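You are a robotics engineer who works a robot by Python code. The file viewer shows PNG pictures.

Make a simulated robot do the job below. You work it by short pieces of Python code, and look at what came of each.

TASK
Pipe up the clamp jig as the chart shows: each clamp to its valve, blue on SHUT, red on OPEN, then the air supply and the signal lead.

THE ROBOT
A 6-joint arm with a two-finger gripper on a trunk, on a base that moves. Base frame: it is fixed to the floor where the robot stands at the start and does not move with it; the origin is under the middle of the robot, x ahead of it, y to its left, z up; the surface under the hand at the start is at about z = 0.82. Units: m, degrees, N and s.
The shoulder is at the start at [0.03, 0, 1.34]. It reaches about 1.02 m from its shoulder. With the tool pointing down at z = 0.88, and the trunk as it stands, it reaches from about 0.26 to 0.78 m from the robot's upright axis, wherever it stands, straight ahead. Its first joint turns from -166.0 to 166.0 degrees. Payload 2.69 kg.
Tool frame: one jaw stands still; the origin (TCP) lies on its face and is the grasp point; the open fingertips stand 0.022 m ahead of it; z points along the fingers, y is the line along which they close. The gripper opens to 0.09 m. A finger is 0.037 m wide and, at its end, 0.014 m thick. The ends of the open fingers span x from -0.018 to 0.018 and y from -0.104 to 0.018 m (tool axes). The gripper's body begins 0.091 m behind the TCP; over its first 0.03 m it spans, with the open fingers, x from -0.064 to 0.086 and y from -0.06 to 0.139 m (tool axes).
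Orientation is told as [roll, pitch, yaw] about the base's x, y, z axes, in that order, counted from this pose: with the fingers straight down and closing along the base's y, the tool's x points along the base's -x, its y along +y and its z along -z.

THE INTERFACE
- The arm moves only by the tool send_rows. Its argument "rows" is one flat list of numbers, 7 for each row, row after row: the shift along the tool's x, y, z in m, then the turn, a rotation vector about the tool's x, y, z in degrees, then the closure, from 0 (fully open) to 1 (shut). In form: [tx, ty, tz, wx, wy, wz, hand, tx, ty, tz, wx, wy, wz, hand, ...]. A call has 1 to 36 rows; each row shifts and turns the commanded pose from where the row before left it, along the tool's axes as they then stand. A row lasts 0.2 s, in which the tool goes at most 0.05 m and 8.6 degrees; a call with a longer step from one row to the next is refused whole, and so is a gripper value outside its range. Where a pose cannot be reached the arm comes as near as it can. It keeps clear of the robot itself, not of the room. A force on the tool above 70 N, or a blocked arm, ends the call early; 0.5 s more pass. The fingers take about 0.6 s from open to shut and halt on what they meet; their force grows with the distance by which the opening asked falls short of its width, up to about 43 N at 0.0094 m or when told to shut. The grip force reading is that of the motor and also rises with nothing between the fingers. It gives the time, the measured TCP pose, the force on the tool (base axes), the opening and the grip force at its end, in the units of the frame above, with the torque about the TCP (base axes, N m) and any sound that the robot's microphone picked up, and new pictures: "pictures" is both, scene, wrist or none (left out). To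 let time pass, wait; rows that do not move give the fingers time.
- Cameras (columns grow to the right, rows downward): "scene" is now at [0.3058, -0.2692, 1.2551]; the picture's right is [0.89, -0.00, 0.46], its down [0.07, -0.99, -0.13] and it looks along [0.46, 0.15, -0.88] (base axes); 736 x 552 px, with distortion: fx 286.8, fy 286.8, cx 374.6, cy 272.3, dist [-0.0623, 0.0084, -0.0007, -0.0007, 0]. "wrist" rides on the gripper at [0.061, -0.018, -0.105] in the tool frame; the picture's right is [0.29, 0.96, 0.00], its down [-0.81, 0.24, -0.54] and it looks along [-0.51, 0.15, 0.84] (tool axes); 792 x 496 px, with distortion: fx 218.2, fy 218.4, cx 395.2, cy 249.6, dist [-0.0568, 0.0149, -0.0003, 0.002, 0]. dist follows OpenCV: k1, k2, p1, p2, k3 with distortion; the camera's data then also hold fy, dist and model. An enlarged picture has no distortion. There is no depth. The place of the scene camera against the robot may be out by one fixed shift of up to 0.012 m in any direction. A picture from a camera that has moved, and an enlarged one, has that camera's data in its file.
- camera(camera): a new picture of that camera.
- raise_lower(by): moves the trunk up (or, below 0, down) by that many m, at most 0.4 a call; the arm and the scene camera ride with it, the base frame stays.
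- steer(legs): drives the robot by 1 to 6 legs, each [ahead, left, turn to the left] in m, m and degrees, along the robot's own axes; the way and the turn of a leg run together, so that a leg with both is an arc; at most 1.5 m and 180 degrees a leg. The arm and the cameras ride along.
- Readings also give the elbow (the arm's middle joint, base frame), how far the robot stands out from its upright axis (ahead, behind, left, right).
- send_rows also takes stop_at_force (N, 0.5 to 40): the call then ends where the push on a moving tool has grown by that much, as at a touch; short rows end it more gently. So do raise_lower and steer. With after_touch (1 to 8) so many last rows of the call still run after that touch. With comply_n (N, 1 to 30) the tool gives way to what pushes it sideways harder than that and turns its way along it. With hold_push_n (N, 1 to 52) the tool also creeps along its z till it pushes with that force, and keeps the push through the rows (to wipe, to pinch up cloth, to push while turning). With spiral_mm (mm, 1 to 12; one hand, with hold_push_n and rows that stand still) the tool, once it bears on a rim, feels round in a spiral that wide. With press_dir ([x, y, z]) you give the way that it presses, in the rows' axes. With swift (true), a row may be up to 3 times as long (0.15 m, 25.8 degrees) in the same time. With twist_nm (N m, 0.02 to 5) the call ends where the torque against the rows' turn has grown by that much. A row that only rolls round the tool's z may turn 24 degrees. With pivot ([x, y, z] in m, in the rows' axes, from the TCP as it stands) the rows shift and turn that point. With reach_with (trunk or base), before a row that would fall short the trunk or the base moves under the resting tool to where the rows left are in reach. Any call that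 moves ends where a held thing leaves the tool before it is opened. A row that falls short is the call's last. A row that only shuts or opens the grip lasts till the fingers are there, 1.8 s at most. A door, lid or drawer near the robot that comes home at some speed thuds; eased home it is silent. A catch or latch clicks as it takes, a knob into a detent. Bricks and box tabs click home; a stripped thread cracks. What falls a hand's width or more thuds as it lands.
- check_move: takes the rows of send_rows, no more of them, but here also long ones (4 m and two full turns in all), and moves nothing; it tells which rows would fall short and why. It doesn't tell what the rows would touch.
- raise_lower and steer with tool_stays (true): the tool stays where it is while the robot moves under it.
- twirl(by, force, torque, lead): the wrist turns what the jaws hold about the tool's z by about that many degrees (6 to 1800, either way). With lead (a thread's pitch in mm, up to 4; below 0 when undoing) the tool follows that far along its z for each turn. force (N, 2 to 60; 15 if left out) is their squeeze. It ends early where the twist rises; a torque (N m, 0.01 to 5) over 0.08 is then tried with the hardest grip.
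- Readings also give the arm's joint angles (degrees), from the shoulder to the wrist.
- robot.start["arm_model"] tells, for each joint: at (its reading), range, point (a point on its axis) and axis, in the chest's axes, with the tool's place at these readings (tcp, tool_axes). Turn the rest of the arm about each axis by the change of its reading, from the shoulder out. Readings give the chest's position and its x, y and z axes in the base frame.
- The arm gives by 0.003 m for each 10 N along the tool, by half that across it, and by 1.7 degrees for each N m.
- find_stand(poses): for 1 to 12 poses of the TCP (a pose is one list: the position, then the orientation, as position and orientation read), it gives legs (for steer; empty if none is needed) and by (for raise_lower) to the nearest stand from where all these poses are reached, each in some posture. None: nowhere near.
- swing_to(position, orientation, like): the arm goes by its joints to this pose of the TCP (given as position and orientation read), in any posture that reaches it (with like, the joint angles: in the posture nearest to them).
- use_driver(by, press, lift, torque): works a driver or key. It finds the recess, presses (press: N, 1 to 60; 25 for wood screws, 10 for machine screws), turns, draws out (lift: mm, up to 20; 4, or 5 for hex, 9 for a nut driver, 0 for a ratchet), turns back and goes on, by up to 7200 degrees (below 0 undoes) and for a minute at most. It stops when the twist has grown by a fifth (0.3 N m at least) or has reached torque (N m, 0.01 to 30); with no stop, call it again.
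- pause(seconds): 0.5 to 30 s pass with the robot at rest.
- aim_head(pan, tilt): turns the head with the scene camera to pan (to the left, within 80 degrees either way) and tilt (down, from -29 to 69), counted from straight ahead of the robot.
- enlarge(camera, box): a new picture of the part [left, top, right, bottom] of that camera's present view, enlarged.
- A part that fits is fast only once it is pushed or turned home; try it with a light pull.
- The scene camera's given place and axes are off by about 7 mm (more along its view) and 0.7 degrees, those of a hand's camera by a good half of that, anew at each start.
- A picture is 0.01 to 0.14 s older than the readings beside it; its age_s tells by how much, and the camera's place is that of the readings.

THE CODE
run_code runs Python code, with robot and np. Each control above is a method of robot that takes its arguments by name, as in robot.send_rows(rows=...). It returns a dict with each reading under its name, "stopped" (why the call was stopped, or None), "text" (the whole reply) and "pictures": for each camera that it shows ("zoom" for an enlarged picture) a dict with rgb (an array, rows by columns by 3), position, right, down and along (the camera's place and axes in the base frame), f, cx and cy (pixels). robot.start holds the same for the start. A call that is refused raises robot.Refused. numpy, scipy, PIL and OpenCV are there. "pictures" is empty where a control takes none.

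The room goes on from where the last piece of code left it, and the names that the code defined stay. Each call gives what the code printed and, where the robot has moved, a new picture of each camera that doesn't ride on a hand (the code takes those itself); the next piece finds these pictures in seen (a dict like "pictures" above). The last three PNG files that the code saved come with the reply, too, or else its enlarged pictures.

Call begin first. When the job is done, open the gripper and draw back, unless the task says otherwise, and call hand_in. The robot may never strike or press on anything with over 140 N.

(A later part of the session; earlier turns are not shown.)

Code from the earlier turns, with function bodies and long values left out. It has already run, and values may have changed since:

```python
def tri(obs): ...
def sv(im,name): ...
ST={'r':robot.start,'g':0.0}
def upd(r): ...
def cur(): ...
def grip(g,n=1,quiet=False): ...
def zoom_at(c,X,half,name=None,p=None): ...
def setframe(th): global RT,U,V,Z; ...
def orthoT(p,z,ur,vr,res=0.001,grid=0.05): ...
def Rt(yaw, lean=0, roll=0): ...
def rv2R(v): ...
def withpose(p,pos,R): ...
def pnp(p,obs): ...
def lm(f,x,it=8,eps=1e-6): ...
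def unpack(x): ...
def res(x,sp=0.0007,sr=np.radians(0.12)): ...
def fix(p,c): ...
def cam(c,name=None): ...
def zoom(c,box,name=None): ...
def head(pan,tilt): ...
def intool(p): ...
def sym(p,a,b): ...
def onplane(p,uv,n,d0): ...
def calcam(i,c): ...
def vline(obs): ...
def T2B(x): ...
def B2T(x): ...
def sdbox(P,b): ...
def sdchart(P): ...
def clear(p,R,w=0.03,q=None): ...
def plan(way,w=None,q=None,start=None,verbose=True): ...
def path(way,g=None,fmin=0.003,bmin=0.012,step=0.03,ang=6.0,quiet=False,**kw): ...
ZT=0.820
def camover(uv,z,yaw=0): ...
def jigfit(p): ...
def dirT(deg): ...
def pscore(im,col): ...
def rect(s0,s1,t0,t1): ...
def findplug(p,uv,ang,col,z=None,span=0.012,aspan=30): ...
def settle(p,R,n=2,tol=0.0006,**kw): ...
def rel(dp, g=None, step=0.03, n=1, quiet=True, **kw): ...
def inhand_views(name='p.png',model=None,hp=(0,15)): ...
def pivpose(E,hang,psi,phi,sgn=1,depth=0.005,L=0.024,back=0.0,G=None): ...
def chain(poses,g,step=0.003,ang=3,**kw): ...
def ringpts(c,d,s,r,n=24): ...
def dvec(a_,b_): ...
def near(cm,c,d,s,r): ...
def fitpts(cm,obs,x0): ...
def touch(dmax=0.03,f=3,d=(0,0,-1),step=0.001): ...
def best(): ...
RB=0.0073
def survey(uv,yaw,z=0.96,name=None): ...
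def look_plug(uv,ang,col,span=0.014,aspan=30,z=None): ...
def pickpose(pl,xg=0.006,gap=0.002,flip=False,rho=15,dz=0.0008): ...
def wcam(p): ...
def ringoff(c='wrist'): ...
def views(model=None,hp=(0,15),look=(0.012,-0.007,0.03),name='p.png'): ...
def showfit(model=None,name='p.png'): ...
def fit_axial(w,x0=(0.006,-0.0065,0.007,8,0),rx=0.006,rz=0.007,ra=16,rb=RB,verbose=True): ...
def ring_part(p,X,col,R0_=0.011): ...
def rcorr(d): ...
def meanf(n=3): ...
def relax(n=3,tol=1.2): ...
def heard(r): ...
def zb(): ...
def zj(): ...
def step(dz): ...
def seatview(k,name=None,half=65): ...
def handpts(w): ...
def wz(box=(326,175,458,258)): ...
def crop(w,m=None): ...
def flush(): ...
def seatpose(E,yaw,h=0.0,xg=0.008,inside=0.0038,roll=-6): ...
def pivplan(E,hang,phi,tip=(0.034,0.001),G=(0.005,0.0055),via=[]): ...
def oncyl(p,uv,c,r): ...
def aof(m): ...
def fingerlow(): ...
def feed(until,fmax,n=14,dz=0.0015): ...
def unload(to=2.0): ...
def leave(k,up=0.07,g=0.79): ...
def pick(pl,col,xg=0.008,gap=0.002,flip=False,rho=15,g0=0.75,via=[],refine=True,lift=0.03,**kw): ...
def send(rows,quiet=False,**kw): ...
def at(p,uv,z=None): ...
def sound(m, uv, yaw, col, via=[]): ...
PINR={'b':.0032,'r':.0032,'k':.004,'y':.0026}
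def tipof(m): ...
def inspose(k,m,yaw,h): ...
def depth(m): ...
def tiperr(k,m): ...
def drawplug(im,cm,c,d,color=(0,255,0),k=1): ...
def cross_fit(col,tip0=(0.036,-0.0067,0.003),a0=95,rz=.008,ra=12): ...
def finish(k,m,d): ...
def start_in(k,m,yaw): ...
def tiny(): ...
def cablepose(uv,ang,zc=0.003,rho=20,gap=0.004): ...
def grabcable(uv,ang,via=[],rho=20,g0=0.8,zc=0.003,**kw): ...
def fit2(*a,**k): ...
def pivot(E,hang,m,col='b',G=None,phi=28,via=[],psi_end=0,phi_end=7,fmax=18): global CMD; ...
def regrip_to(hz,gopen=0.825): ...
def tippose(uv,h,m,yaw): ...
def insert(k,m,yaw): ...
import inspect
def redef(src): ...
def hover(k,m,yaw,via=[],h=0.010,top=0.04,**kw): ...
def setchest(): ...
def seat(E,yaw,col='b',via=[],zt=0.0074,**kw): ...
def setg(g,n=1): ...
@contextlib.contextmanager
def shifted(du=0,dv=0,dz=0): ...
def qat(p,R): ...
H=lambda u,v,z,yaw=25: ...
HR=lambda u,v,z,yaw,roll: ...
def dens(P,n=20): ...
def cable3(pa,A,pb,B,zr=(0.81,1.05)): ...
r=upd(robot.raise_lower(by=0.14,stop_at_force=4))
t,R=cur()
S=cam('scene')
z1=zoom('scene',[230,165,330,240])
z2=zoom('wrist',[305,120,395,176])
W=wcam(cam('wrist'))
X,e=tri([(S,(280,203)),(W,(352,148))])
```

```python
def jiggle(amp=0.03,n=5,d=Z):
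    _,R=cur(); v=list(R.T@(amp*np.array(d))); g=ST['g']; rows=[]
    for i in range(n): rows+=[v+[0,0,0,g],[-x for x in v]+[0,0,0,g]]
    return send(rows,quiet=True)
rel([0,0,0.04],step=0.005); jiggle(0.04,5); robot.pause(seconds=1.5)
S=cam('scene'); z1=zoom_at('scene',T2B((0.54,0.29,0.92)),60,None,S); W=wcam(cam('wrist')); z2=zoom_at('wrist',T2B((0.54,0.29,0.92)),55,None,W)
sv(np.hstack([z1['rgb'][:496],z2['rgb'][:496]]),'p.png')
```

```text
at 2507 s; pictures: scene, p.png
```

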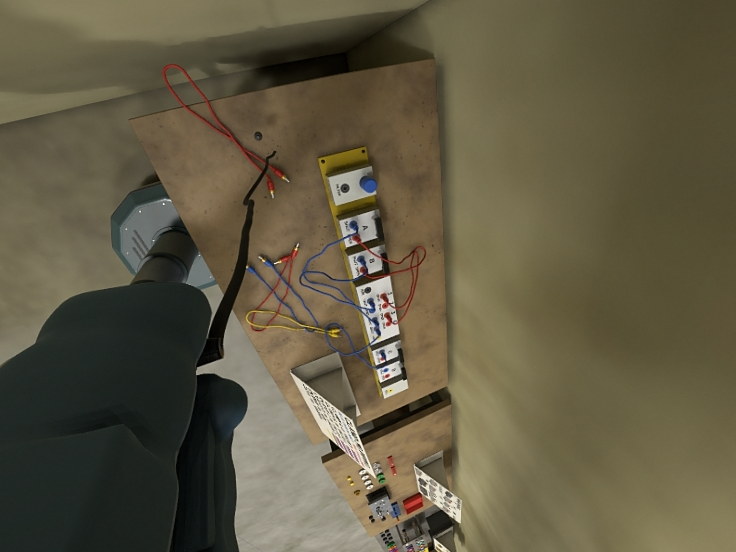

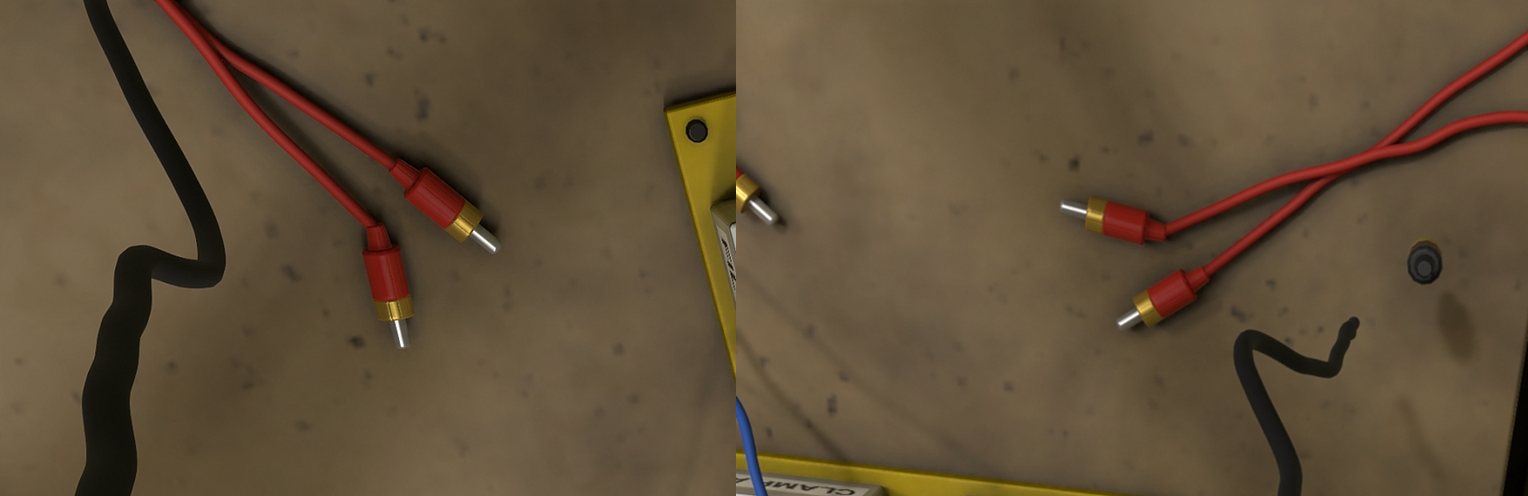

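```python
upd(robot.pause(seconds=8)); print(ST['r']['text'][-400:])
S=cam('scene'); z1=zoom_at('scene',T2B((0.54,0.36,0.92)),60,None,S); W=wcam(cam('wrist')); z2=zoom_at('wrist',T2B((0.54,0.36,0.92)),55,None,W)
sv(np.hstack([z1['rgb'][:496],z2['rgb'][:496]]),'p.png')
```

```text
, 26.2, 0.0, 80.7, -0.3, 72.7, 52.0]
elbow: [0.2553, 0.0741, 1.8014]
trunk travel left (down, up): [-0.524, 0.016]
robot x, y, heading: [0.0378, -0.0249, -11.9]
stands out: [0.564, 0.27, 0.501, 0.27]
chest position: [0.0441, -0.0198, 1.4544]
chest axes: [[0.9782, -0.2078, -0.0026], [0.2078, 0.9782, -0.0019], [0.0029, 0.0013, 1.0]]
head pan, tilt: [-20.0, 30.0]
stops so far: 1, the hardest at 102 N
at 2519 s; pictures: scene, p.png
```

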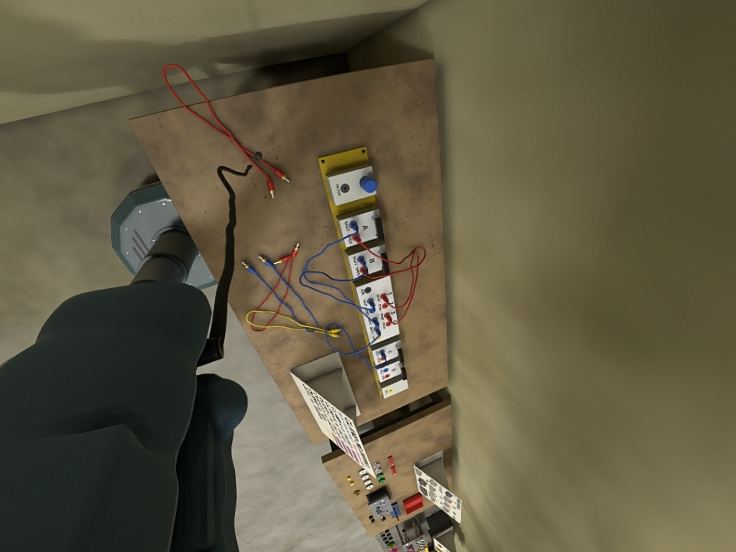

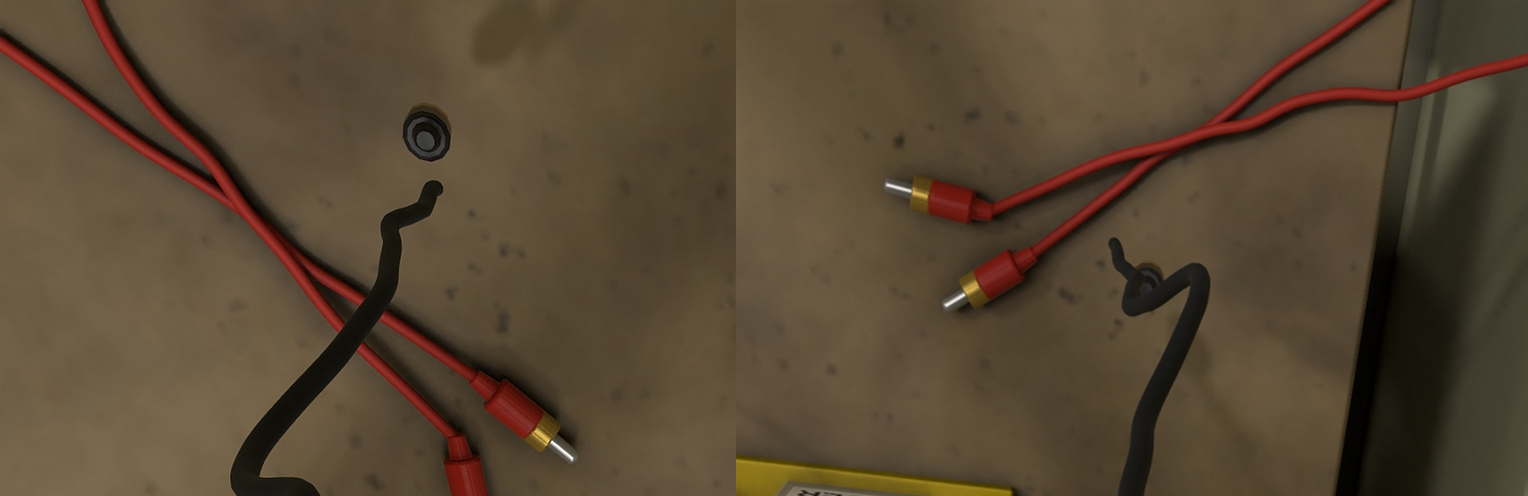

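```python
head(0,0)
path([(T2B((0.56,0.36,1.53)),Rt(-60,0,15))],step=0.01,ang=4)
r=upd(robot.steer(legs=[[0.075,0.12,0]],tool_stays=True)); print(r['stopped']); setchest()
way=[HR(0.72,0.36,1.53,-80,30),HR(0.85,0.30,1.52,-85,40),HR(0.87,0.27,1.50,-85,42)]
path(way,step=0.008,ang=3)
upd(robot.pause(seconds=3)); cam('wrist','w.png');
```

```text
plan: fingers {'lwall': 0.162, 'wall': 0.44} body {'lwall': 0.051, 'wall': 0.356} lim 43 q5 59 jump 5 err 0.0000 [-37  20   0  86  -2  59  99]
clock: 2528.2 | position: [0.6266, 0.2259, 1.5315] | orientation: [14.9, 0.0, -72.8] | force: [-0.5, 1.0, -0.2] | wrist_torque: [-0.02, -0.01, -0.02] | width: 0.0118 | gripper_force: 35.2 | joint angles: [-37.3, 19.8, 0.0, 85.5, -2.3, 59.8, 99.1] | joints allow a turn about the tool's z of: [70.0, -270.0] | stops so far: 1, the hardest at 102 N
None
base [0.122 0.105] -11.9
plan: fingers {'wall': 0.128, 'lwall': 0.194} body {'wall': 0.088, 'lwall': 0.141} lim 39 q5 25 jump 3 err 0.0000 [-14  28   0  86 -15  25 110]
clock: 2541.5 | position: [0.9086, 0.0727, 1.4989] | orientation: [41.8, -0.1, -97.8] | force: [-0.3, 0.0, 0.1] | wrist_torque: [0.05, 0.0, 0.02] | width: 0.0118 | gripper_force: 35.1 | joint angles: [-14.2, 27.3, 0.0, 87.2, -16.2, 24.9, 112.3] | joints allow a turn about the tool's z of: [60.0, -280.0] | stops so far: 1, the hardest at 102 N
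at 2545 s; pictures: scene, w.png
```

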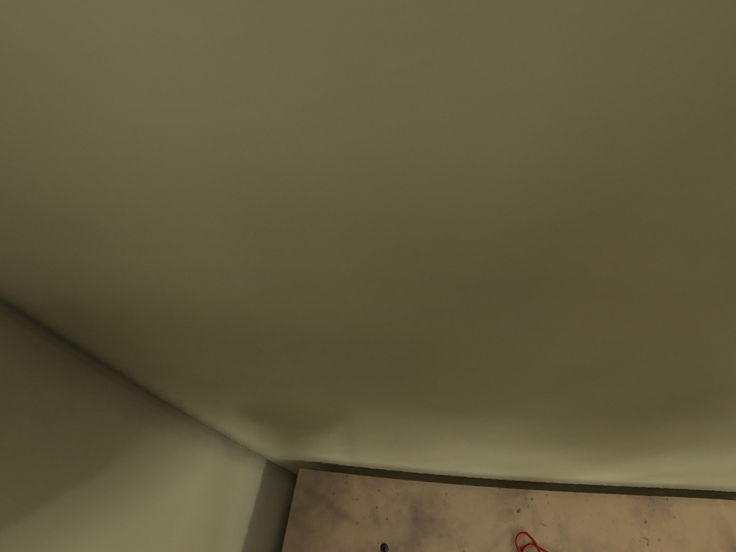

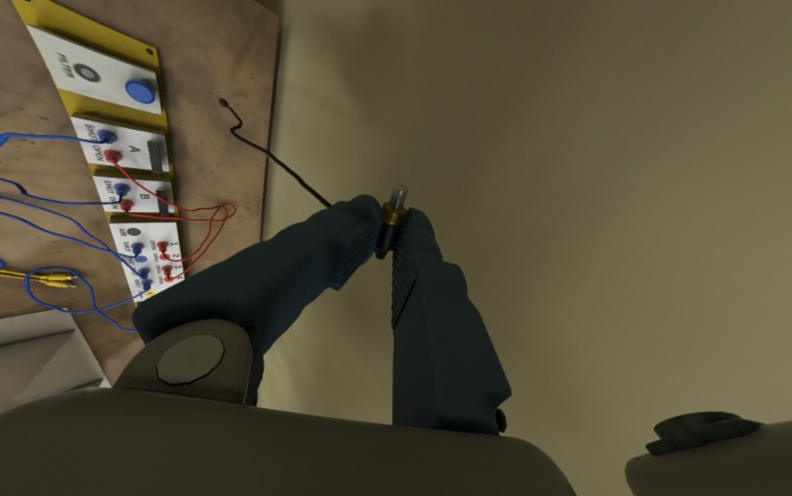

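```python
r=upd(robot.raise_lower(by=-0.11)); print(B2T(r['position']))
path([HR(0.86,0.35,1.32,-85,35),HR(0.84,0.41,1.22,-80,28),HR(0.78,0.39,1.13,-50,18)],step=0.01,ang=4)
r=upd(robot.raise_lower(by=-0.20,tool_stays=True)); print(r['stopped'],r['chest position'])
path([HR(0.70,0.385,1.02,-10,8),HR(0.63,0.385,0.92,15,3),HR(0.60,0.38,0.87,20,0)],step=0.01,ang=4)
head(-25,25); cam('wrist','w.png');
```

```text
[0.8715 0.2722 1.3892]
plan: fingers {'wall': 0.129, 'lwall': 0.144} body {'wall': 0.083, 'lwall': 0.09} lim 52 q5 26 jump 7 err 0.0000 [-21  47   0  87  12  29  63]
clock: 2558.4 | position: [0.8451, 0.2085, 1.1288] | orientation: [18.6, 0.1, -62.7] | force: [0.7, -0.1, -0.5] | wrist_torque: [-0.02, 0.0, 0.0] | width: 0.0118 | gripper_force: 35.8 | joint angles: [-21.5, 46.5, 0.0, 88.7, 12.5, 27.2, 62.0] | joints allow a turn about the tool's z of: [110.0, -230.0] | stops so far: 1, the hardest at 102 N
None [0.1413, 0.0788, 1.1478]
plan: fingers {'table': 0.027, 'plate': 0.075} body {'lwall': 0.051, 'table': 0.097} lim 40 q5 29 jump 5 err 0.0000 [-30  43   0 107   0  29  11]
clock: 2569.4 | position: [0.6701, 0.2398, 0.8675] | orientation: [0.1, 0.0, 7.3] | force: [0.3, 0.2, 0.0] | wrist_torque: [0.02, -0.01, -0.01] | width: 0.0118 | gripper_force: 35.1 | joint angles: [-30.5, 43.6, 0.0, 107.0, 0.1, 29.2, 11.1] | joints allow a turn about the tool's z of: [160.0, -180.0] | stops so far: 1, the hardest at 102 N
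at 2571 s; pictures: scene, w.png
```

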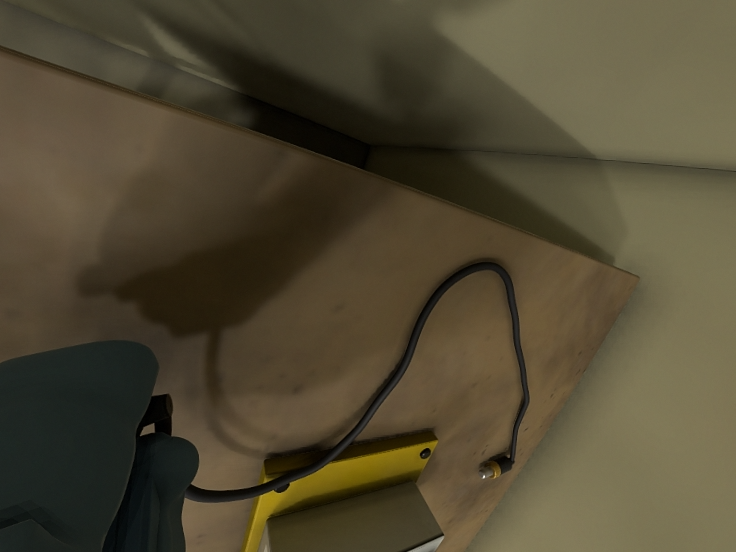

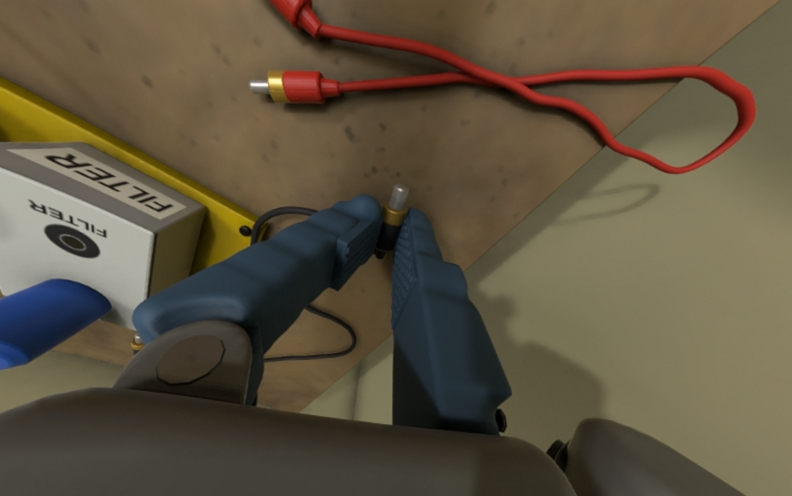

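```python
head(0,0); path([HR(0.585,0.375,0.86,20,0)],step=0.005)
r=rel([0,0,-0.025],step=0.0015,stop_at_force=2.5); grip(0.76,3,quiet=True); rel([0,0,0.03],step=0.003); rel([0,0,0.08],step=0.015)
p,R=camover((0.58,0.28),1.08,70); path([(p,R)],step=0.02)
S=cam('scene'); sv(orthoT(S,ZT+RB,(0.33,0.98),(-0.1,0.56),0.0008),'p.png')
```

```text
plan: fingers {'table': 0.017, 'plate': 0.075} body {'lwall': 0.053, 'table': 0.086} lim 37 q5 26 jump 2 err 0.0000 [-30  43   0 110   0  26  11]
clock: 2573.0 | position: [0.6523, 0.2376, 0.86] | orientation: [0.1, -0.1, 7.3] | force: [-0.4, 0.5, 0.7] | wrist_torque: [0.0, 0.0, 0.0] | width: 0.0118 | gripper_force: 35.4 | joint angles: [-30.8, 43.1, 0.0, 110.3, 0.1, 26.3, 11.4] | joints allow a turn about the tool's z of: [160.0, -180.0] | stops so far: 1, the hardest at 102 N
plan: fingers {'FILb': 0.117, 'table': 0.118} body {'lwall': 0.066, 'table': 0.185} lim 37 q5 38 jump 5 err 0.0000 [-13  27   0  96   0  57 -57]
clock: 2584.1 | position: [0.725, 0.0795, 1.0804] | orientation: [-0.3, 0.1, 57.7] | force: [0.1, -0.3, -0.2] | wrist_torque: [-0.05, -0.02, -0.01] | width: 0.022 | gripper_force: 0.1 | joint angles: [-12.9, 26.7, 0.0, 96.3, -0.2, 56.6, -56.7] | joints allow a turn about the tool's z of: [230.0, -110.0] | stops so far: 1, the hardest at 102 N
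at 2584 s; pictures: scene, p.png
```

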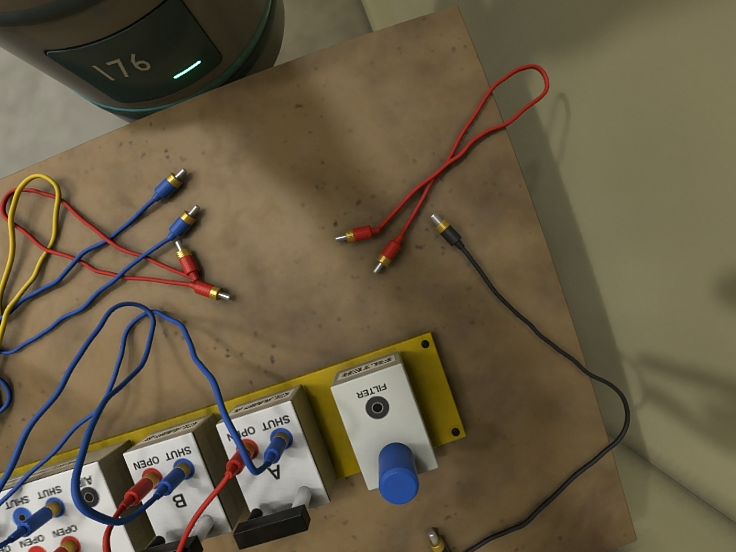

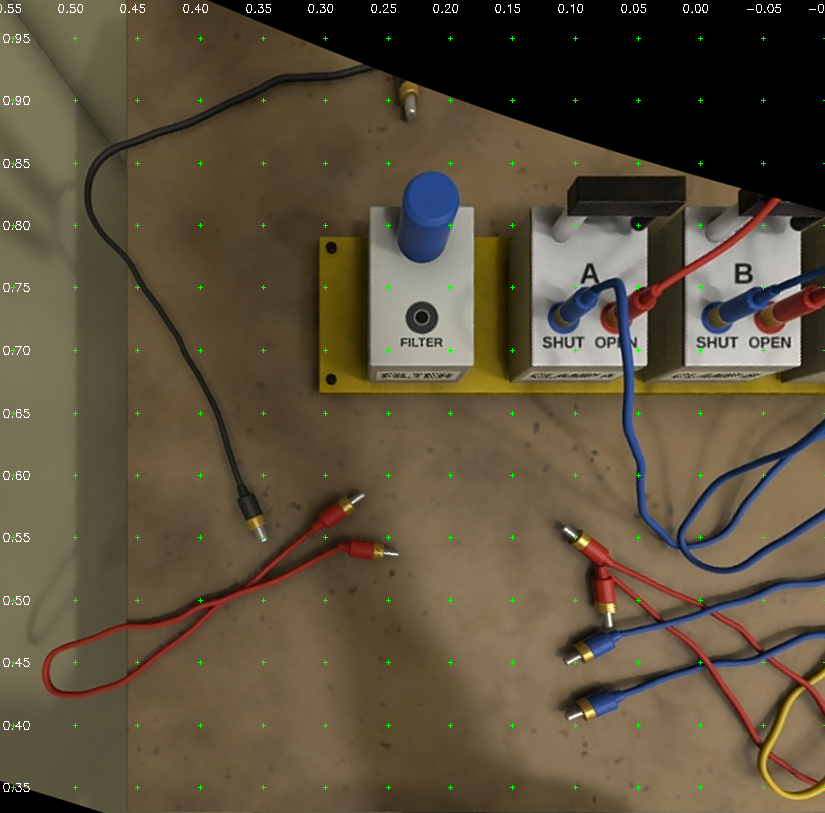

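```python
p,R=camover((0.55,0.27),0.99,84); path([(p,R)],step=0.02,quiet=True)
pl=look_plug((0.539,0.267),-96,'r',span=0.008,aspan=20); print({k:v for k,v in pl.items() if k!='im'})
pick(pl,'r',xg=0.008,rho=12)
t,R=cur()
m=seat((0.6725,0.234),90,'r',via=[(t+[0,0,0.05],Rt(86,0,6))],xg=0.008,roll=-2); flush(); cam('wrist','w.png');
```

```text
{'uv': array([0.5404, 0.2661]), 'ang': -97.15326946375517, 'score': np.float64(0.9610938429832458), 'z': 0.828}
plan: fingers {'table': 0.002, 'FILb': 0.066} body {'FILb': 0.083, 'table': 0.089} lim 28 q5 30 jump 2 err 0.0000 [-19  43   0 118  11  30 -73]
wrist re-find: side 0.4 along 0.1 ang -0.2 score 0.94
touch height over the bench 0.0127
Traceback (most recent call last):
  File "code230", line 3, in <module>
    pick(pl,'r',xg=0.008,rho=12)
    ~~~~^^^^^^^^^^^^^^^^^^^^^^^^
  File "code83", line 19, in pick
    if abs(h)>0.0035: flush(); raise RuntimeError('touch off')
                               ^^^^^^^^^^^^^^^^^^^^^^^^^^^^^^^
RuntimeError: touch off
at 2590 s; pictures: scene, p.png
```

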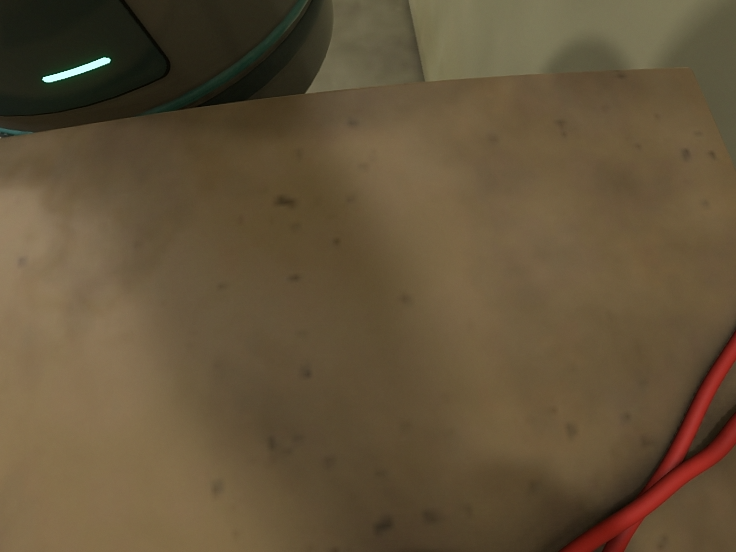

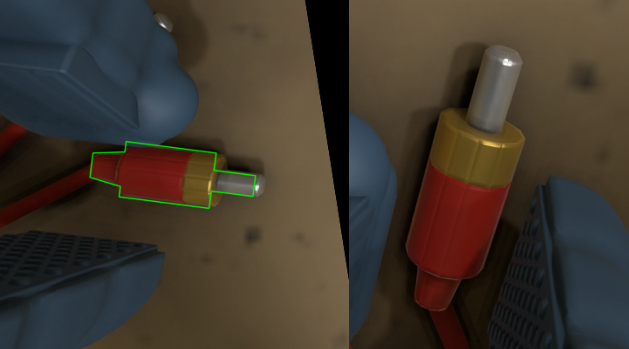

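```python
src=inspect.getsource(pick).replace("lift=0.03,**kw","lift=0.03,slide=0.0,**kw")
src=src.replace("    t,_=cur(); e=p-t;","    sl=R[:,0]*[1,1,0]*slide; p=p+sl\n    t,_=cur(); e=p-t;")
src=src.replace("    rel([0,0,0.0003]); grip(0.88","    if slide:\n        rel([0,0,0.001]); rel(-sl,step=0.002,stop_at_force=5); e=(p-sl-cur()[0])*[1,1,0]; rel(e*0.7); rel([0,0,-0.004],step=0.0007,stop_at_force=3); IMS.append(crop(wz((316,160,468,255))))\n    rel([0,0,0.0003]); grip(0.88")
redef(src)
rel([0,0,0.03],step=0.008)
pl=wplug(pl['uv'],pl['ang'],'r',span=0.004,aspan=10)
pick(pl,'r',xg=0.008,rho=8,g0=0.77,gap=0.0015,slide=0.016); flush()
```

```text
{'uv': array([0.5389, 0.2667]), 'ang': -97.77769566398223, 'score': np.float64(0.9411912560462952), 'z': 0.828}
plan: fingers {'table': 0.001, 'FILb': 0.074} body {'table': 0.082, 'FILb': 0.093} lim 25 q5 24 jump 2 err 0.0000 [-20  42   0 121  10  24 -70]
wrist re-find: side -1.0 along 0.4 ang -0.0 score 0.95
touch height over the bench -0.0016
width 0.0113 0.0113 38.1
at 2605 s; pictures: scene, p.png
```

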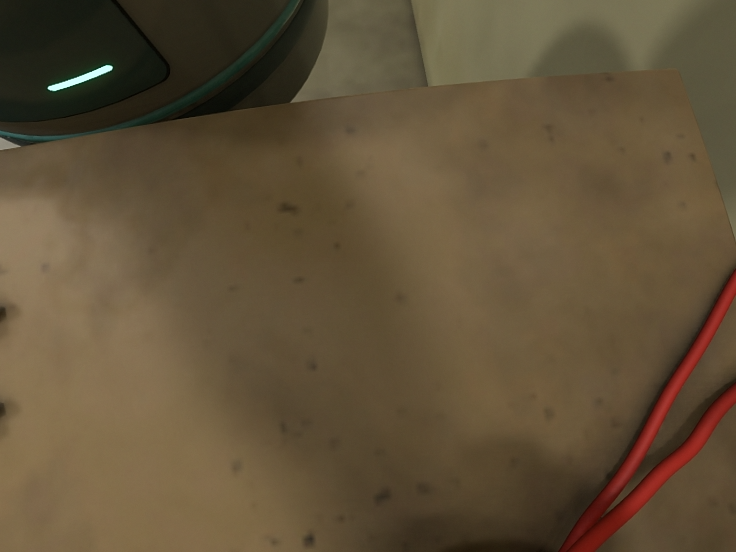

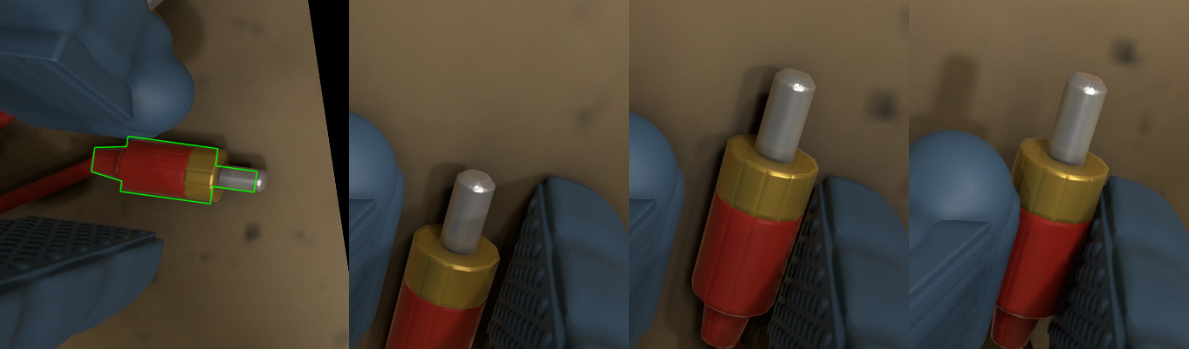

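```python
t,R=cur()
m=seat((0.6725,0.234),90,'r',via=[(t+[0,0,0.06],Rt(86,0,4))],xg=0.008,roll=-2)
m=pivot((0.684,0.265),-90,m,'r',phi=27)
m=sound(m,(0.684,0.245),90,'r'); flush(); cam('wrist','w.png');
```

```text
plan: fingers {'FILb': -0.0, 'knob': 0.026} body {'knob': 0.073, 'plugAS': 0.078} lim 40 q5 29 jump 1 err 0.0001 [-14  42   0 107  -1  29 -75]
seat: contact at plug depth 13.5 mm side err [ 0.6 -0.1]
[g1.000 zc 13.5 F 1 w 11.3 N 38] [g1.000 zc 13.4 F 8 w 11.3 N 38] [g0.866 zc 9.4 F 0 w 14.1 N 8] [g0.866 zc 10.2 F 3 w 14.1 N 8] [g0.866 zc 10.1 F 11 w 14.1 N 8] [g0.866 zc 10.1 F 14 w 14.1 N 8] [g0.866 zc 8.6 F 15 w 14.1 N 8]
width 0.0132 40.0
in hand: middle [ 6.8 -6.6  8.2] a 88.2 b -0.1 tip [32.8 -6.7  9. ] score 0.84
plan: fingers {'FILb': 0.004, 'knob': 0.016} body {'plugAS': 0.04, 'knob': 0.044} lim 41 q5 33 jump 7 err 0.0000 [-13  42   0 104  13  33 -87]
pivot: psi0 57 start err [0.9 1.2 0.5] face met -1.4 mm late 
force 9.1 [2.3, 8.8, 1.1] 0.0135 18.7
  mid err [-1.5  3.7  0.6]
force 3.4 [-1.2, 3.8, -0.8] 0.013 17.9
in hand: middle [-4.3 -6.8 20.6] a 22.7 b -0.1 tip [ 5.7 -6.8 44.6] score 0.67
0.013 17.8
tip depth by touch 41.8 finger over box 14.7
in hand: middle [-3.  -6.8 17.4] a 20.4 b -0.0 tip [ 6.1 -6.8 41.8] score 0.60
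at 2653 s; pictures: scene, p.png, w.png
```

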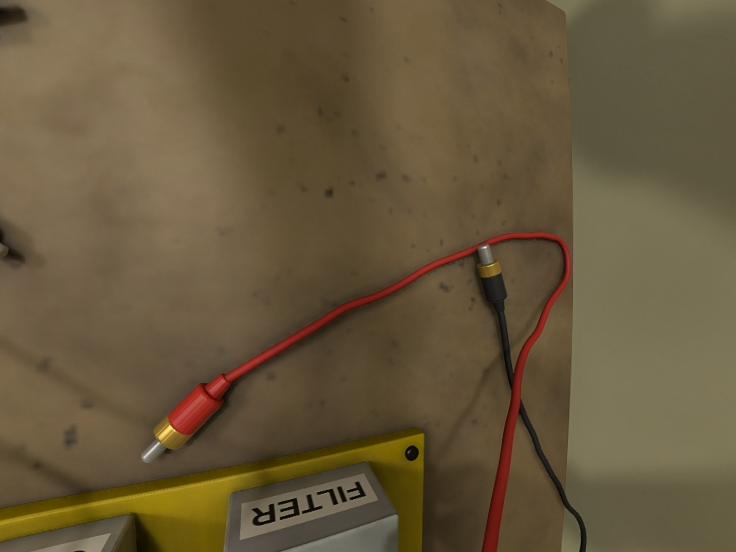

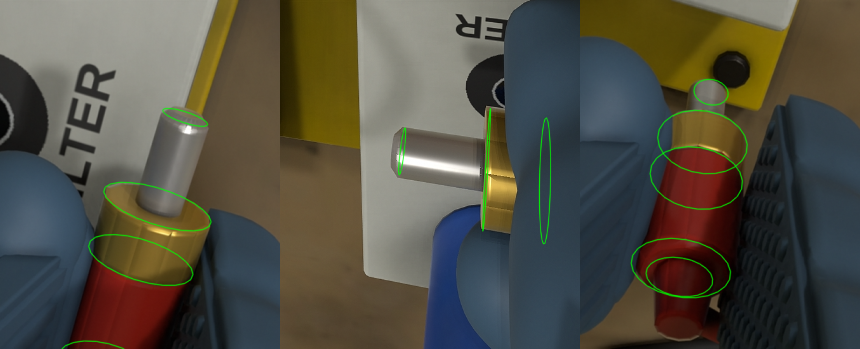

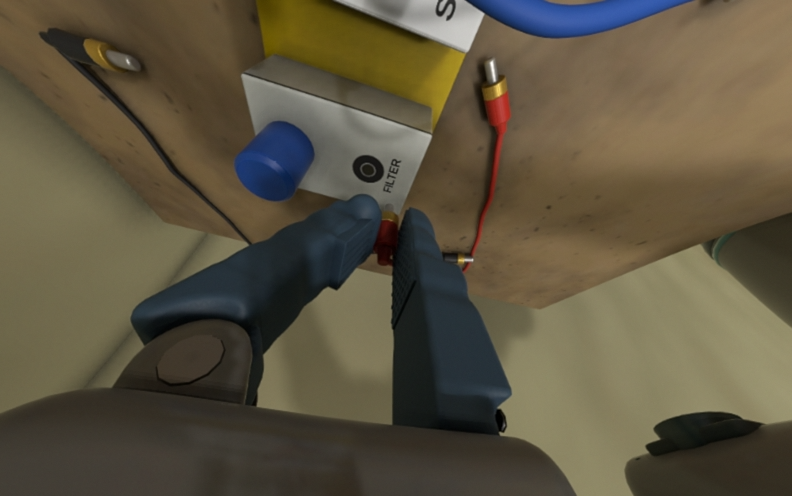

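```python
redef('''def pushback(m,by,col):
    # plug upright over a box top: slide it back into the jaws
    r=rel([0,0,-0.025],step=0.001,stop_at_force=2.5); assert r['stopped']; z0=cur()[0][2]; log=[]
    setg(0.89)
    for i in range(14):
        rel([0,0,-0.0013],n=2); f=meanf(2); s=z0-cur()[0][2]; log.append('%.1f:%.0f/%.1f'%(s*1e3,f[2],ST['r']['width']*1e3))
        if s>by or f[2]>27 or np.hypot(*f[:2])>7: break
    print(*log); unload(); grip(0.945,2,quiet=True); rel([0,0,0.012],step=0.004)
    r=rel([0,0,-0.02],step=0.0009,stop_at_force=2.5); s=z0-cur()[0][2]; rel([0,0,0.015],step=0.005)
    tp=tipof(m)-m[1]*s; print('slid %.1f'%(s*1e3),ST['r']['width'])
    w=wz((326,185,458,268)); m=fit2(w,(tp[0],-0.0067,tp[2]),aof(m),rx=.005,ra=9,rp=PINR[col]); IMS.append(crop(w,m)); return m
''')
print(ST['r']['width'],ST['r']['gripper_force'])
m=pushback(m,0.004,'r'); flush()
```

```text
0.0127 42.7
0.1:4/13.4 0.3:9/13.6 0.3:11/13.6 -0.4:13/13.6 -0.3:19/13.6 -0.3:18/13.6 0.8:23/13.6 1.3:24/13.2 2.1:25/12.9 2.7:25/13.5 4.4:25/13.5
slid 3.9 0.0133
in hand: middle [-5.2 -6.7 13.5] a 18.3 b -0.2 tip [ 3.  -6.8 38.2] score 0.65
at 2679 s; pictures: scene, p.png
```

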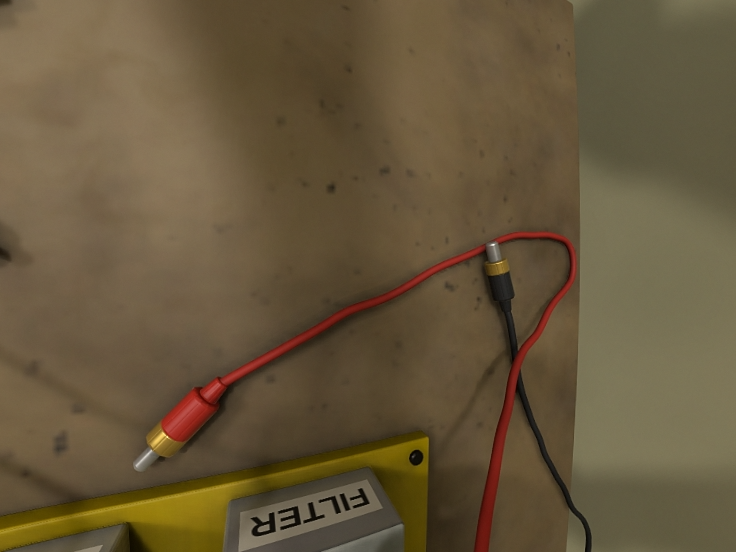

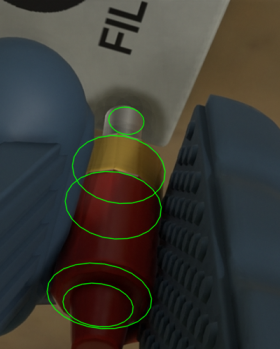

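```python
t,R=cur()
path([(t+[0,0,0.06],R),(T2B((0.60,0.29,1.08)),Rt(60,10)),(T2B((0.58,0.27,1.17)),Rt(20,5))],step=0.012,ang=4)
r=upd(robot.raise_lower(by=0.31,stop_at_force=4)); print(r['stopped'],B2T(r['position']),r['trunk travel left (down, up)'])
path([HR(0.59,0.24,1.56,-30,10),HR(0.60,0.22,1.67,-90,35)],step=0.008,ang=4)
upd(robot.pause(seconds=1)); cam('wrist','w.png'); print(ST['r']['width'])
```

```text
plan: fingers {'knob': 0.036, 'FILb': 0.04} body {'plugAS': 0.087, 'plugAO': 0.091} lim 31 q5 39 jump 7 err 0.0000 [-19   7   0 111   0  57   0]
clock: 2684.9 | position: [0.6259, 0.1338, 1.1703] | orientation: [0.0, -5.0, 7.5] | force: [-0.3, 0.1, -0.6] | wrist_torque: [0.02, -0.01, -0.01] | width: 0.0133 | gripper_force: 42.8 | joint angles: [-19.8, 6.8, 0.0, 110.5, 0.1, 57.6, 0.3] | joints allow a turn about the tool's z of: [170.0, -170.0] | stops so far: 1, the hardest at 102 N
None [0.5809 0.2687 1.4811] [-0.527, 0.013]
plan: fingers {'lwall': 0.277, 'wall': 0.4} body {'lwall': 0.169, 'wall': 0.335} lim 38 q5 52 jump 7 err 0.0000 [-18 -12   0 107 -14  52 114]
clock: 2712.0 | position: [0.6334, 0.0825, 1.6714] | orientation: [35.1, 0.1, -102.3] | force: [-0.8, 0.5, -0.8] | wrist_torque: [0.0, 0.01, -0.01] | width: 0.0133 | gripper_force: 43.3 | joint angles: [-18.6, -11.9, 0.0, 107.1, -13.5, 51.9, 114.1] | joints allow a turn about the tool's z of: [50.0, -280.0] | stops so far: 1, the hardest at 102 N
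0.0133
at 2713 s; pictures: scene, w.png
```

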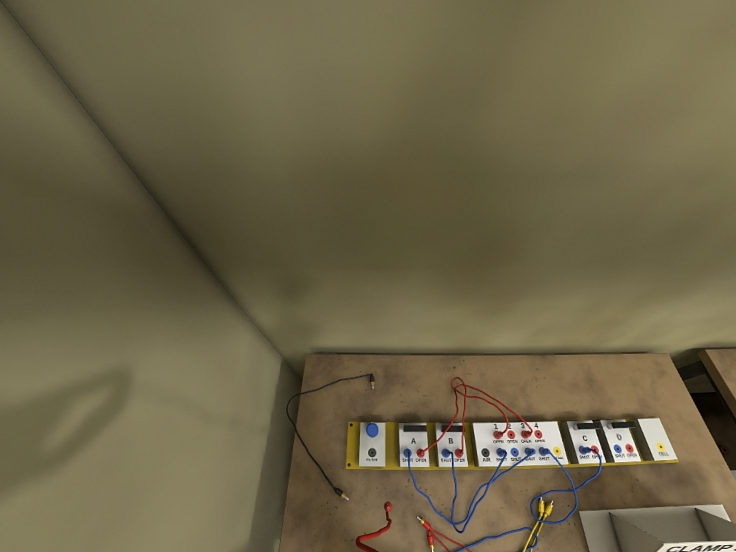

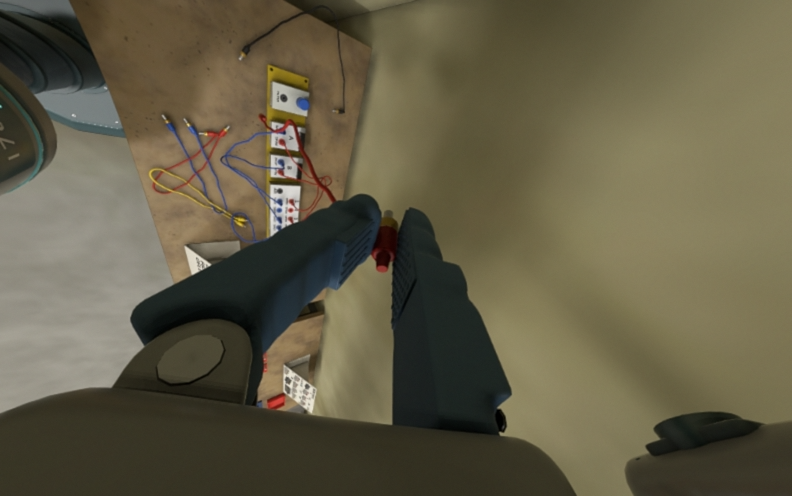

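```python
path([HR(0.72,0.12,1.68,-90,42),HR(0.84,0.03,1.68,-90,50)],step=0.008,ang=3)
r=upd(robot.steer(legs=[[0,-0.60,0]],stop_at_force=6)); print(r['stopped'],B2T(r['position'])); setchest()
upd(robot.pause(seconds=2)); head(0,35); cam('wrist','w.png'); print(ST['r']['width'])
```

```text
plan: fingers {'wall': 0.158, 'lwall': 0.342} body {'wall': 0.137, 'lwall': 0.277} lim 41 q5 34 jump 3 err 0.0000 [10 15  0 82 13 34 74]
clock: 2727.0 | position: [0.8273, -0.1577, 1.6798] | orientation: [49.8, 0.1, -102.6] | force: [0.3, 0.3, -0.7] | wrist_torque: [0.02, 0.0, 0.06] | width: 0.0133 | gripper_force: 42.8 | joint angles: [9.5, 13.8, 0.0, 82.9, 12.0, 34.3, 74.4] | joints allow a turn about the tool's z of: [90.0, -240.0] | stops so far: 1, the hardest at 102 N
None [ 0.8477 -0.5611  1.6784]
base [ 0.123 -0.483] -11.8
0.0133
at 2743 s; pictures: scene, w.png
```

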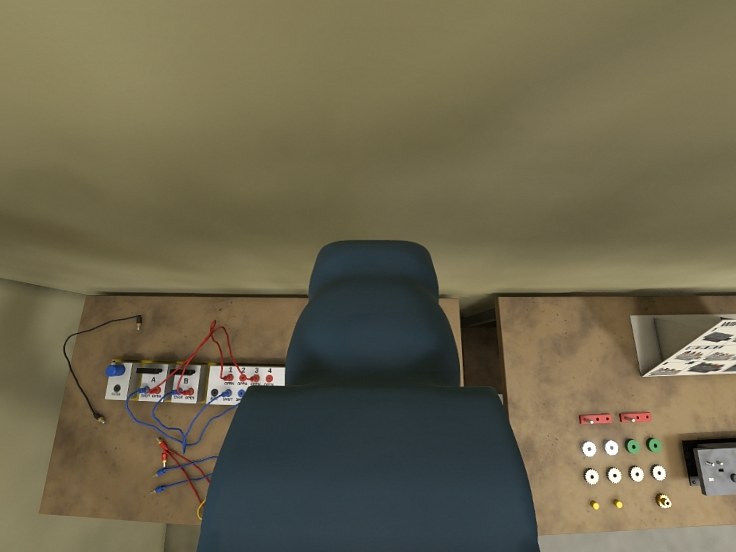

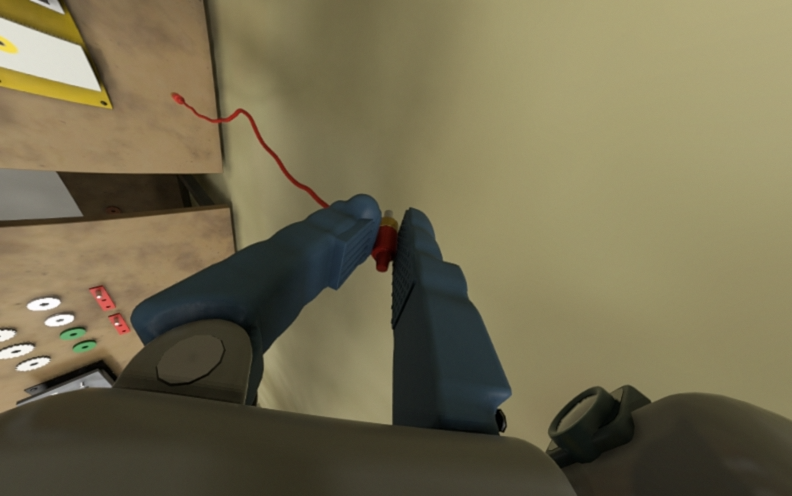

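```python
head(0,0); w=wcam(cam('wrist')); print(at(w,(177,98),1.12))
path([HR(0.865,-0.66,1.66,-90,48)],step=0.008)
r=upd(robot.raise_lower(by=-0.25)); print(B2T(r['position']))
path([HR(0.865,-0.60,1.36,-90,42),HR(0.865,-0.45,1.28,-90,35),HR(0.86,-0.27,1.20,-90,28)],step=0.01,ang=3)
r=upd(robot.raise_lower(by=-0.05,tool_stays=True)); print(r['chest position'])
path([HR(0.82,-0.30,1.15,-90,15)],step=0.01,ang=3)
head(-25,15); cam('wrist','w.png');
```

```text
[ 0.8613 -0.5827]
plan: fingers {'wall': 0.134, 'chart': 0.62} body {'wall': 0.107, 'chart': 0.636} lim 65 q5 35 jump 3 err 0.0000 [20 21  0 75 22 40 60]
clock: 2749.7 | position: [0.6983, -0.8353, 1.662] | orientation: [48.0, 0.3, -103.1] | force: [0.5, -0.2, -1.1] | wrist_torque: [0.06, -0.02, 0.05] | width: 0.0133 | gripper_force: 42.9 | joint angles: [19.3, 20.6, 0.0, 75.2, 21.5, 39.7, 60.9] | joints allow a turn about the tool's z of: [110.0, -230.0] | stops so far: 1, the hardest at 102 N
[ 0.8648 -0.6618  1.4113]
plan: fingers {'wall': 0.134, 'chart': 0.272} body {'wall': 0.068, 'chart': 0.282} lim 55 q5 36 jump 2 err 0.0000 [-19  35   0  77 -13  42 117]
clock: 2764.5 | position: [0.779, -0.4516, 1.1967] | orientation: [27.9, -0.2, -102.7] | force: [-0.7, -0.7, -0.1] | wrist_torque: [-0.05, -0.02, -0.02] | width: 0.0133 | gripper_force: 42.9 | joint angles: [-19.1, 34.8, 0.0, 78.0, -14.1, 41.4, 118.1] | joints allow a turn about the tool's z of: [50.0, -290.0] | stops so far: 1, the hardest at 102 N
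[0.0203, -0.4979, 1.1565]
plan: fingers {'wall': 0.15, 'barC': 0.22} body {'wall': 0.071, 'chart': 0.242} lim 58 q5 50 jump 2 err 0.0000 [-16  34   0  76  -5  56 109]
clock: 2767.8 | position: [0.7324, -0.4725, 1.149] | orientation: [15.0, 0.1, -102.5] | force: [-0.4, -0.1, -0.8] | wrist_torque: [-0.03, -0.02, 0.01] | width: 0.0133 | gripper_force: 43.0 | joint angles: [-16.0, 33.8, 0.0, 76.0, -5.0, 55.8, 108.9] | joints allow a turn about the tool's z of: [60.0, -280.0] | stops so far: 1, the hardest at 102 N
at 2769 s; pictures: scene, w.png
```

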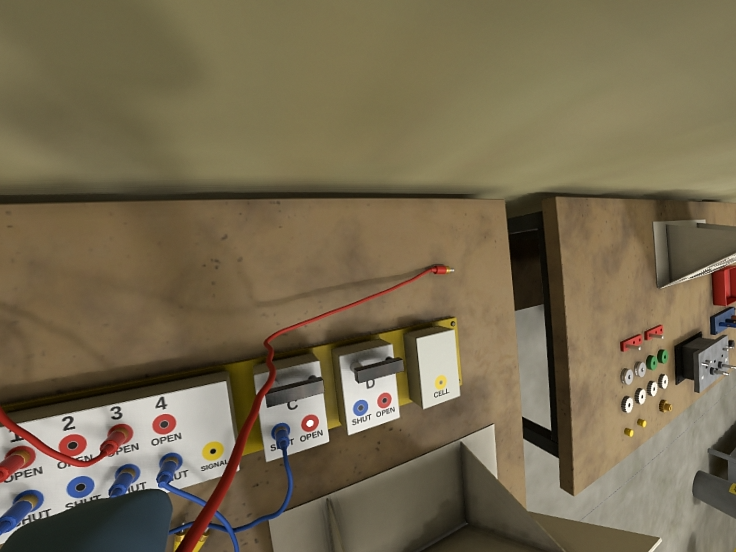

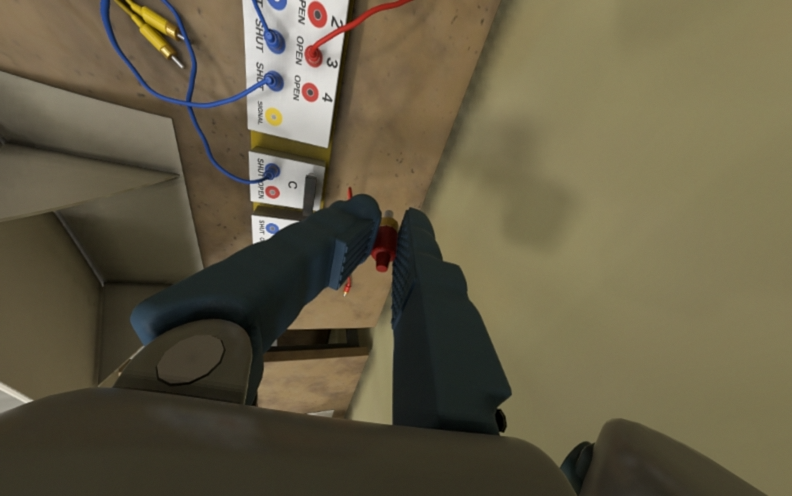

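```python
S=cam('scene'); print(at(S,(440,269))); head(0,0)
w=wz((326,185,458,268)); m=fit2(w,tipof(m),aof(m),rx=.004,ra=8,rp=PINR['r']); sv(crop(w,m),'p.png')
for yaw in (-150,-130,-110,-90,-70,-50,-30):
    q=plan([tippose((0.72,-0.45),0.15,m,yaw)],verbose=False)['q']
    print(yaw,end=' '); plan([inspose('CO',m,yaw,-0.010)],start=inspose('CO',m,yaw,0.15),q=q,w=0.019)
```

```text
[ 0.8759 -0.6519]
in hand: middle [-5.2 -6.5 13.5] a 18.5 b -0.3 tip [ 3.1 -6.6 38.2] score 0.71
-150 plan: fingers {'plugCS': -0.012, 'Cb': 0.001} body {'barD': 0.029, 'barC': 0.051} lim 7 q5 61 jump 5 err 0.0000 [-10  53   0  83  -7  61 165]
-130 plan: fingers {'plugCS': -0.012, 'Cb': 0.001} body {'barD': 0.04, 'barC': 0.048} lim 20 q5 57 jump 5 err 0.0000 [-12  52   0  86 -13  57 152]
-110 plan: fingers {'plugCS': -0.003, 'Cb': 0.001} body {'barC': 0.047, 'barD': 0.059} lim 33 q5 52 jump 5 err 0.0000 [-14  50   0  91 -19  52 139]
-90 plan: fingers {'Cb': 0.001, 'plugCS': 0.002} body {'barC': 0.045, 'plugS4': 0.066} lim 46 q5 44 jump 5 err 0.0000 [-16  47   0  97 -26  44 126]
-70 plan: fingers {'plugCS': -0.006, 'Cb': 0.001} body {'barC': 0.037, 'chart': 0.067} lim 44 q5 36 jump 6 err 0.0000 [-16  44   0 103 -32  36 114]
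-50 plan: fingers {'plugCS': -0.005, 'Cb': 0.001} body {'chart': 0.044, 'barC': 0.046} lim 38 q5 27 jump 7 err 0.0000 [-16  42   0 109 -39  27 102]
-30 plan: fingers {'Cb': 0.001, 'plugCS': 0.003} body {'chart': 0.022, 'plugS4': 0.043} lim 33 q5 18 jump 9 err 0.0000 [-14  40   0 113 -45  18  87]
at 2770 s; pictures: scene, p.png
```

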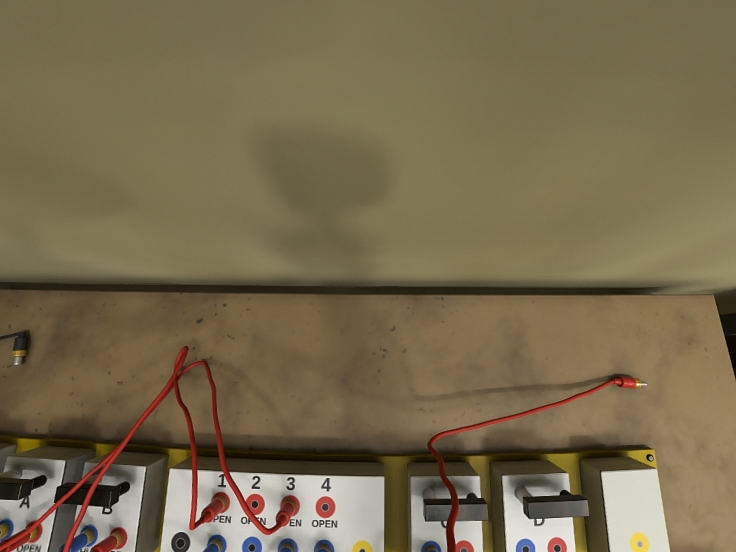

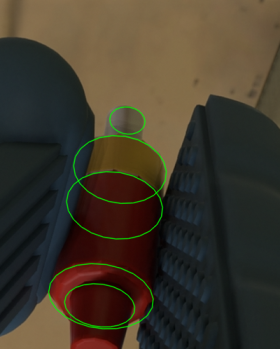

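```python
for yaw in (0,20,40,60,80,100,115,130,145):
    q=plan([tippose((0.74,-0.45),0.2,m,0),tippose((0.72,-0.45),0.15,m,yaw)],verbose=False)['q']
    print(yaw,end=' '); plan([inspose('CO',m,yaw,-0.010)],start=inspose('CO',m,yaw,0.15),q=q,w=0.019)
```

```text
0 plan: fingers {'Cb': 0.001, 'plugCS': 0.008} body {'chart': 0.013, 'plugS4': 0.044} lim 29 q5 6 jump 11 err 0.0000 [-10  38   0 118 -26   6  36]
20 plan: fingers {'Cb': 0.001, 'plugCS': 0.006} body {'chart': 0.022, 'plugS4': 0.072} lim 29 q5 8 jump 8 err 0.0000 [ -6  38   0 118  38   8 -50]
40 plan: fingers {'Cb': 0.001, 'plugCS': 0.006} body {'chart': -0.006, 'barD': 0.088} lim 31 q5 15 jump 6 err 0.0000 [ -3  39   0 116  48  15 -82]
60 plan: fingers {'Cb': 0.001, 'plugCS': 0.01} body {'chart': -0.017, 'barD': 0.078} lim 35 q5 24 jump 6 err 0.0000 [  0  41   0 112  43  24 -98]
80 plan: fingers {'Cb': 0.001, 'barC': 0.009} body {'chart': -0.011, 'barD': 0.066} lim 40 q5 33 jump 5 err 0.0000 [   1   43    0  107   36   33 -111]
100 plan: fingers {'Cb': 0.001, 'barC': 0.002} body {'chart': 0.009, 'barD': 0.051} lim 46 q5 41 jump 5 err 0.0000 [   1   45    0  101   28   41 -123]
115 plan: fingers {'barC': -0.001, 'Cb': 0.001} body {'chart': 0.027, 'barD': 0.049} lim 40 q5 47 jump 5 err 0.0000 [   1   47    0   96   23   47 -132]
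130 plan: fingers {'barC': -0.003, 'Cb': 0.001} body {'barD': 0.05, 'chart': 0.051} lim 30 q5 52 jump 5 err 0.0000 [   0   49    0   92   18   52 -142]
145 plan: fingers {'barC': -0.002, 'Cb': 0.001} body {'barD': 0.053, 'barC': 0.058} lim 21 q5 57 jump 5 err 0.0000 [  -2   51    0   88   13   57 -151]
at 2770 s; pictures: none, as the robot has not moved
```

```python
path([(T2B((0.78,-0.46,1.10)),Rt(-90,10)),tippose((0.715,-0.49),0.09,m,-90),tippose((0.7055,-0.41),0.05,m,-90)],step=0.012,ang=4)
head(-30,28); cam('wrist','w.png');
```

```text
plan: fingers {'plugCS': 0.035, 'barC': 0.036} body {'wall': 0.086, 'barC': 0.096} lim 49 q5 49 jump 3 err 0.0000 [-15  41   0  97 -24  49 122]
clock: 2777.3 | position: [0.6051, -0.5473, 0.9578] | orientation: [0.1, -18.4, -102.7] | force: [0.7, 0.0, 0.2] | wrist_torque: [-0.02, 0.03, -0.05] | width: 0.0133 | gripper_force: 42.8 | joint angles: [-15.0, 40.6, 0.0, 97.6, -23.7, 49.2, 122.5] | joints allow a turn about the tool's z of: [50.0, -290.0] | stops so far: 1, the hardest at 102 N
at 2779 s; pictures: scene, w.png
```

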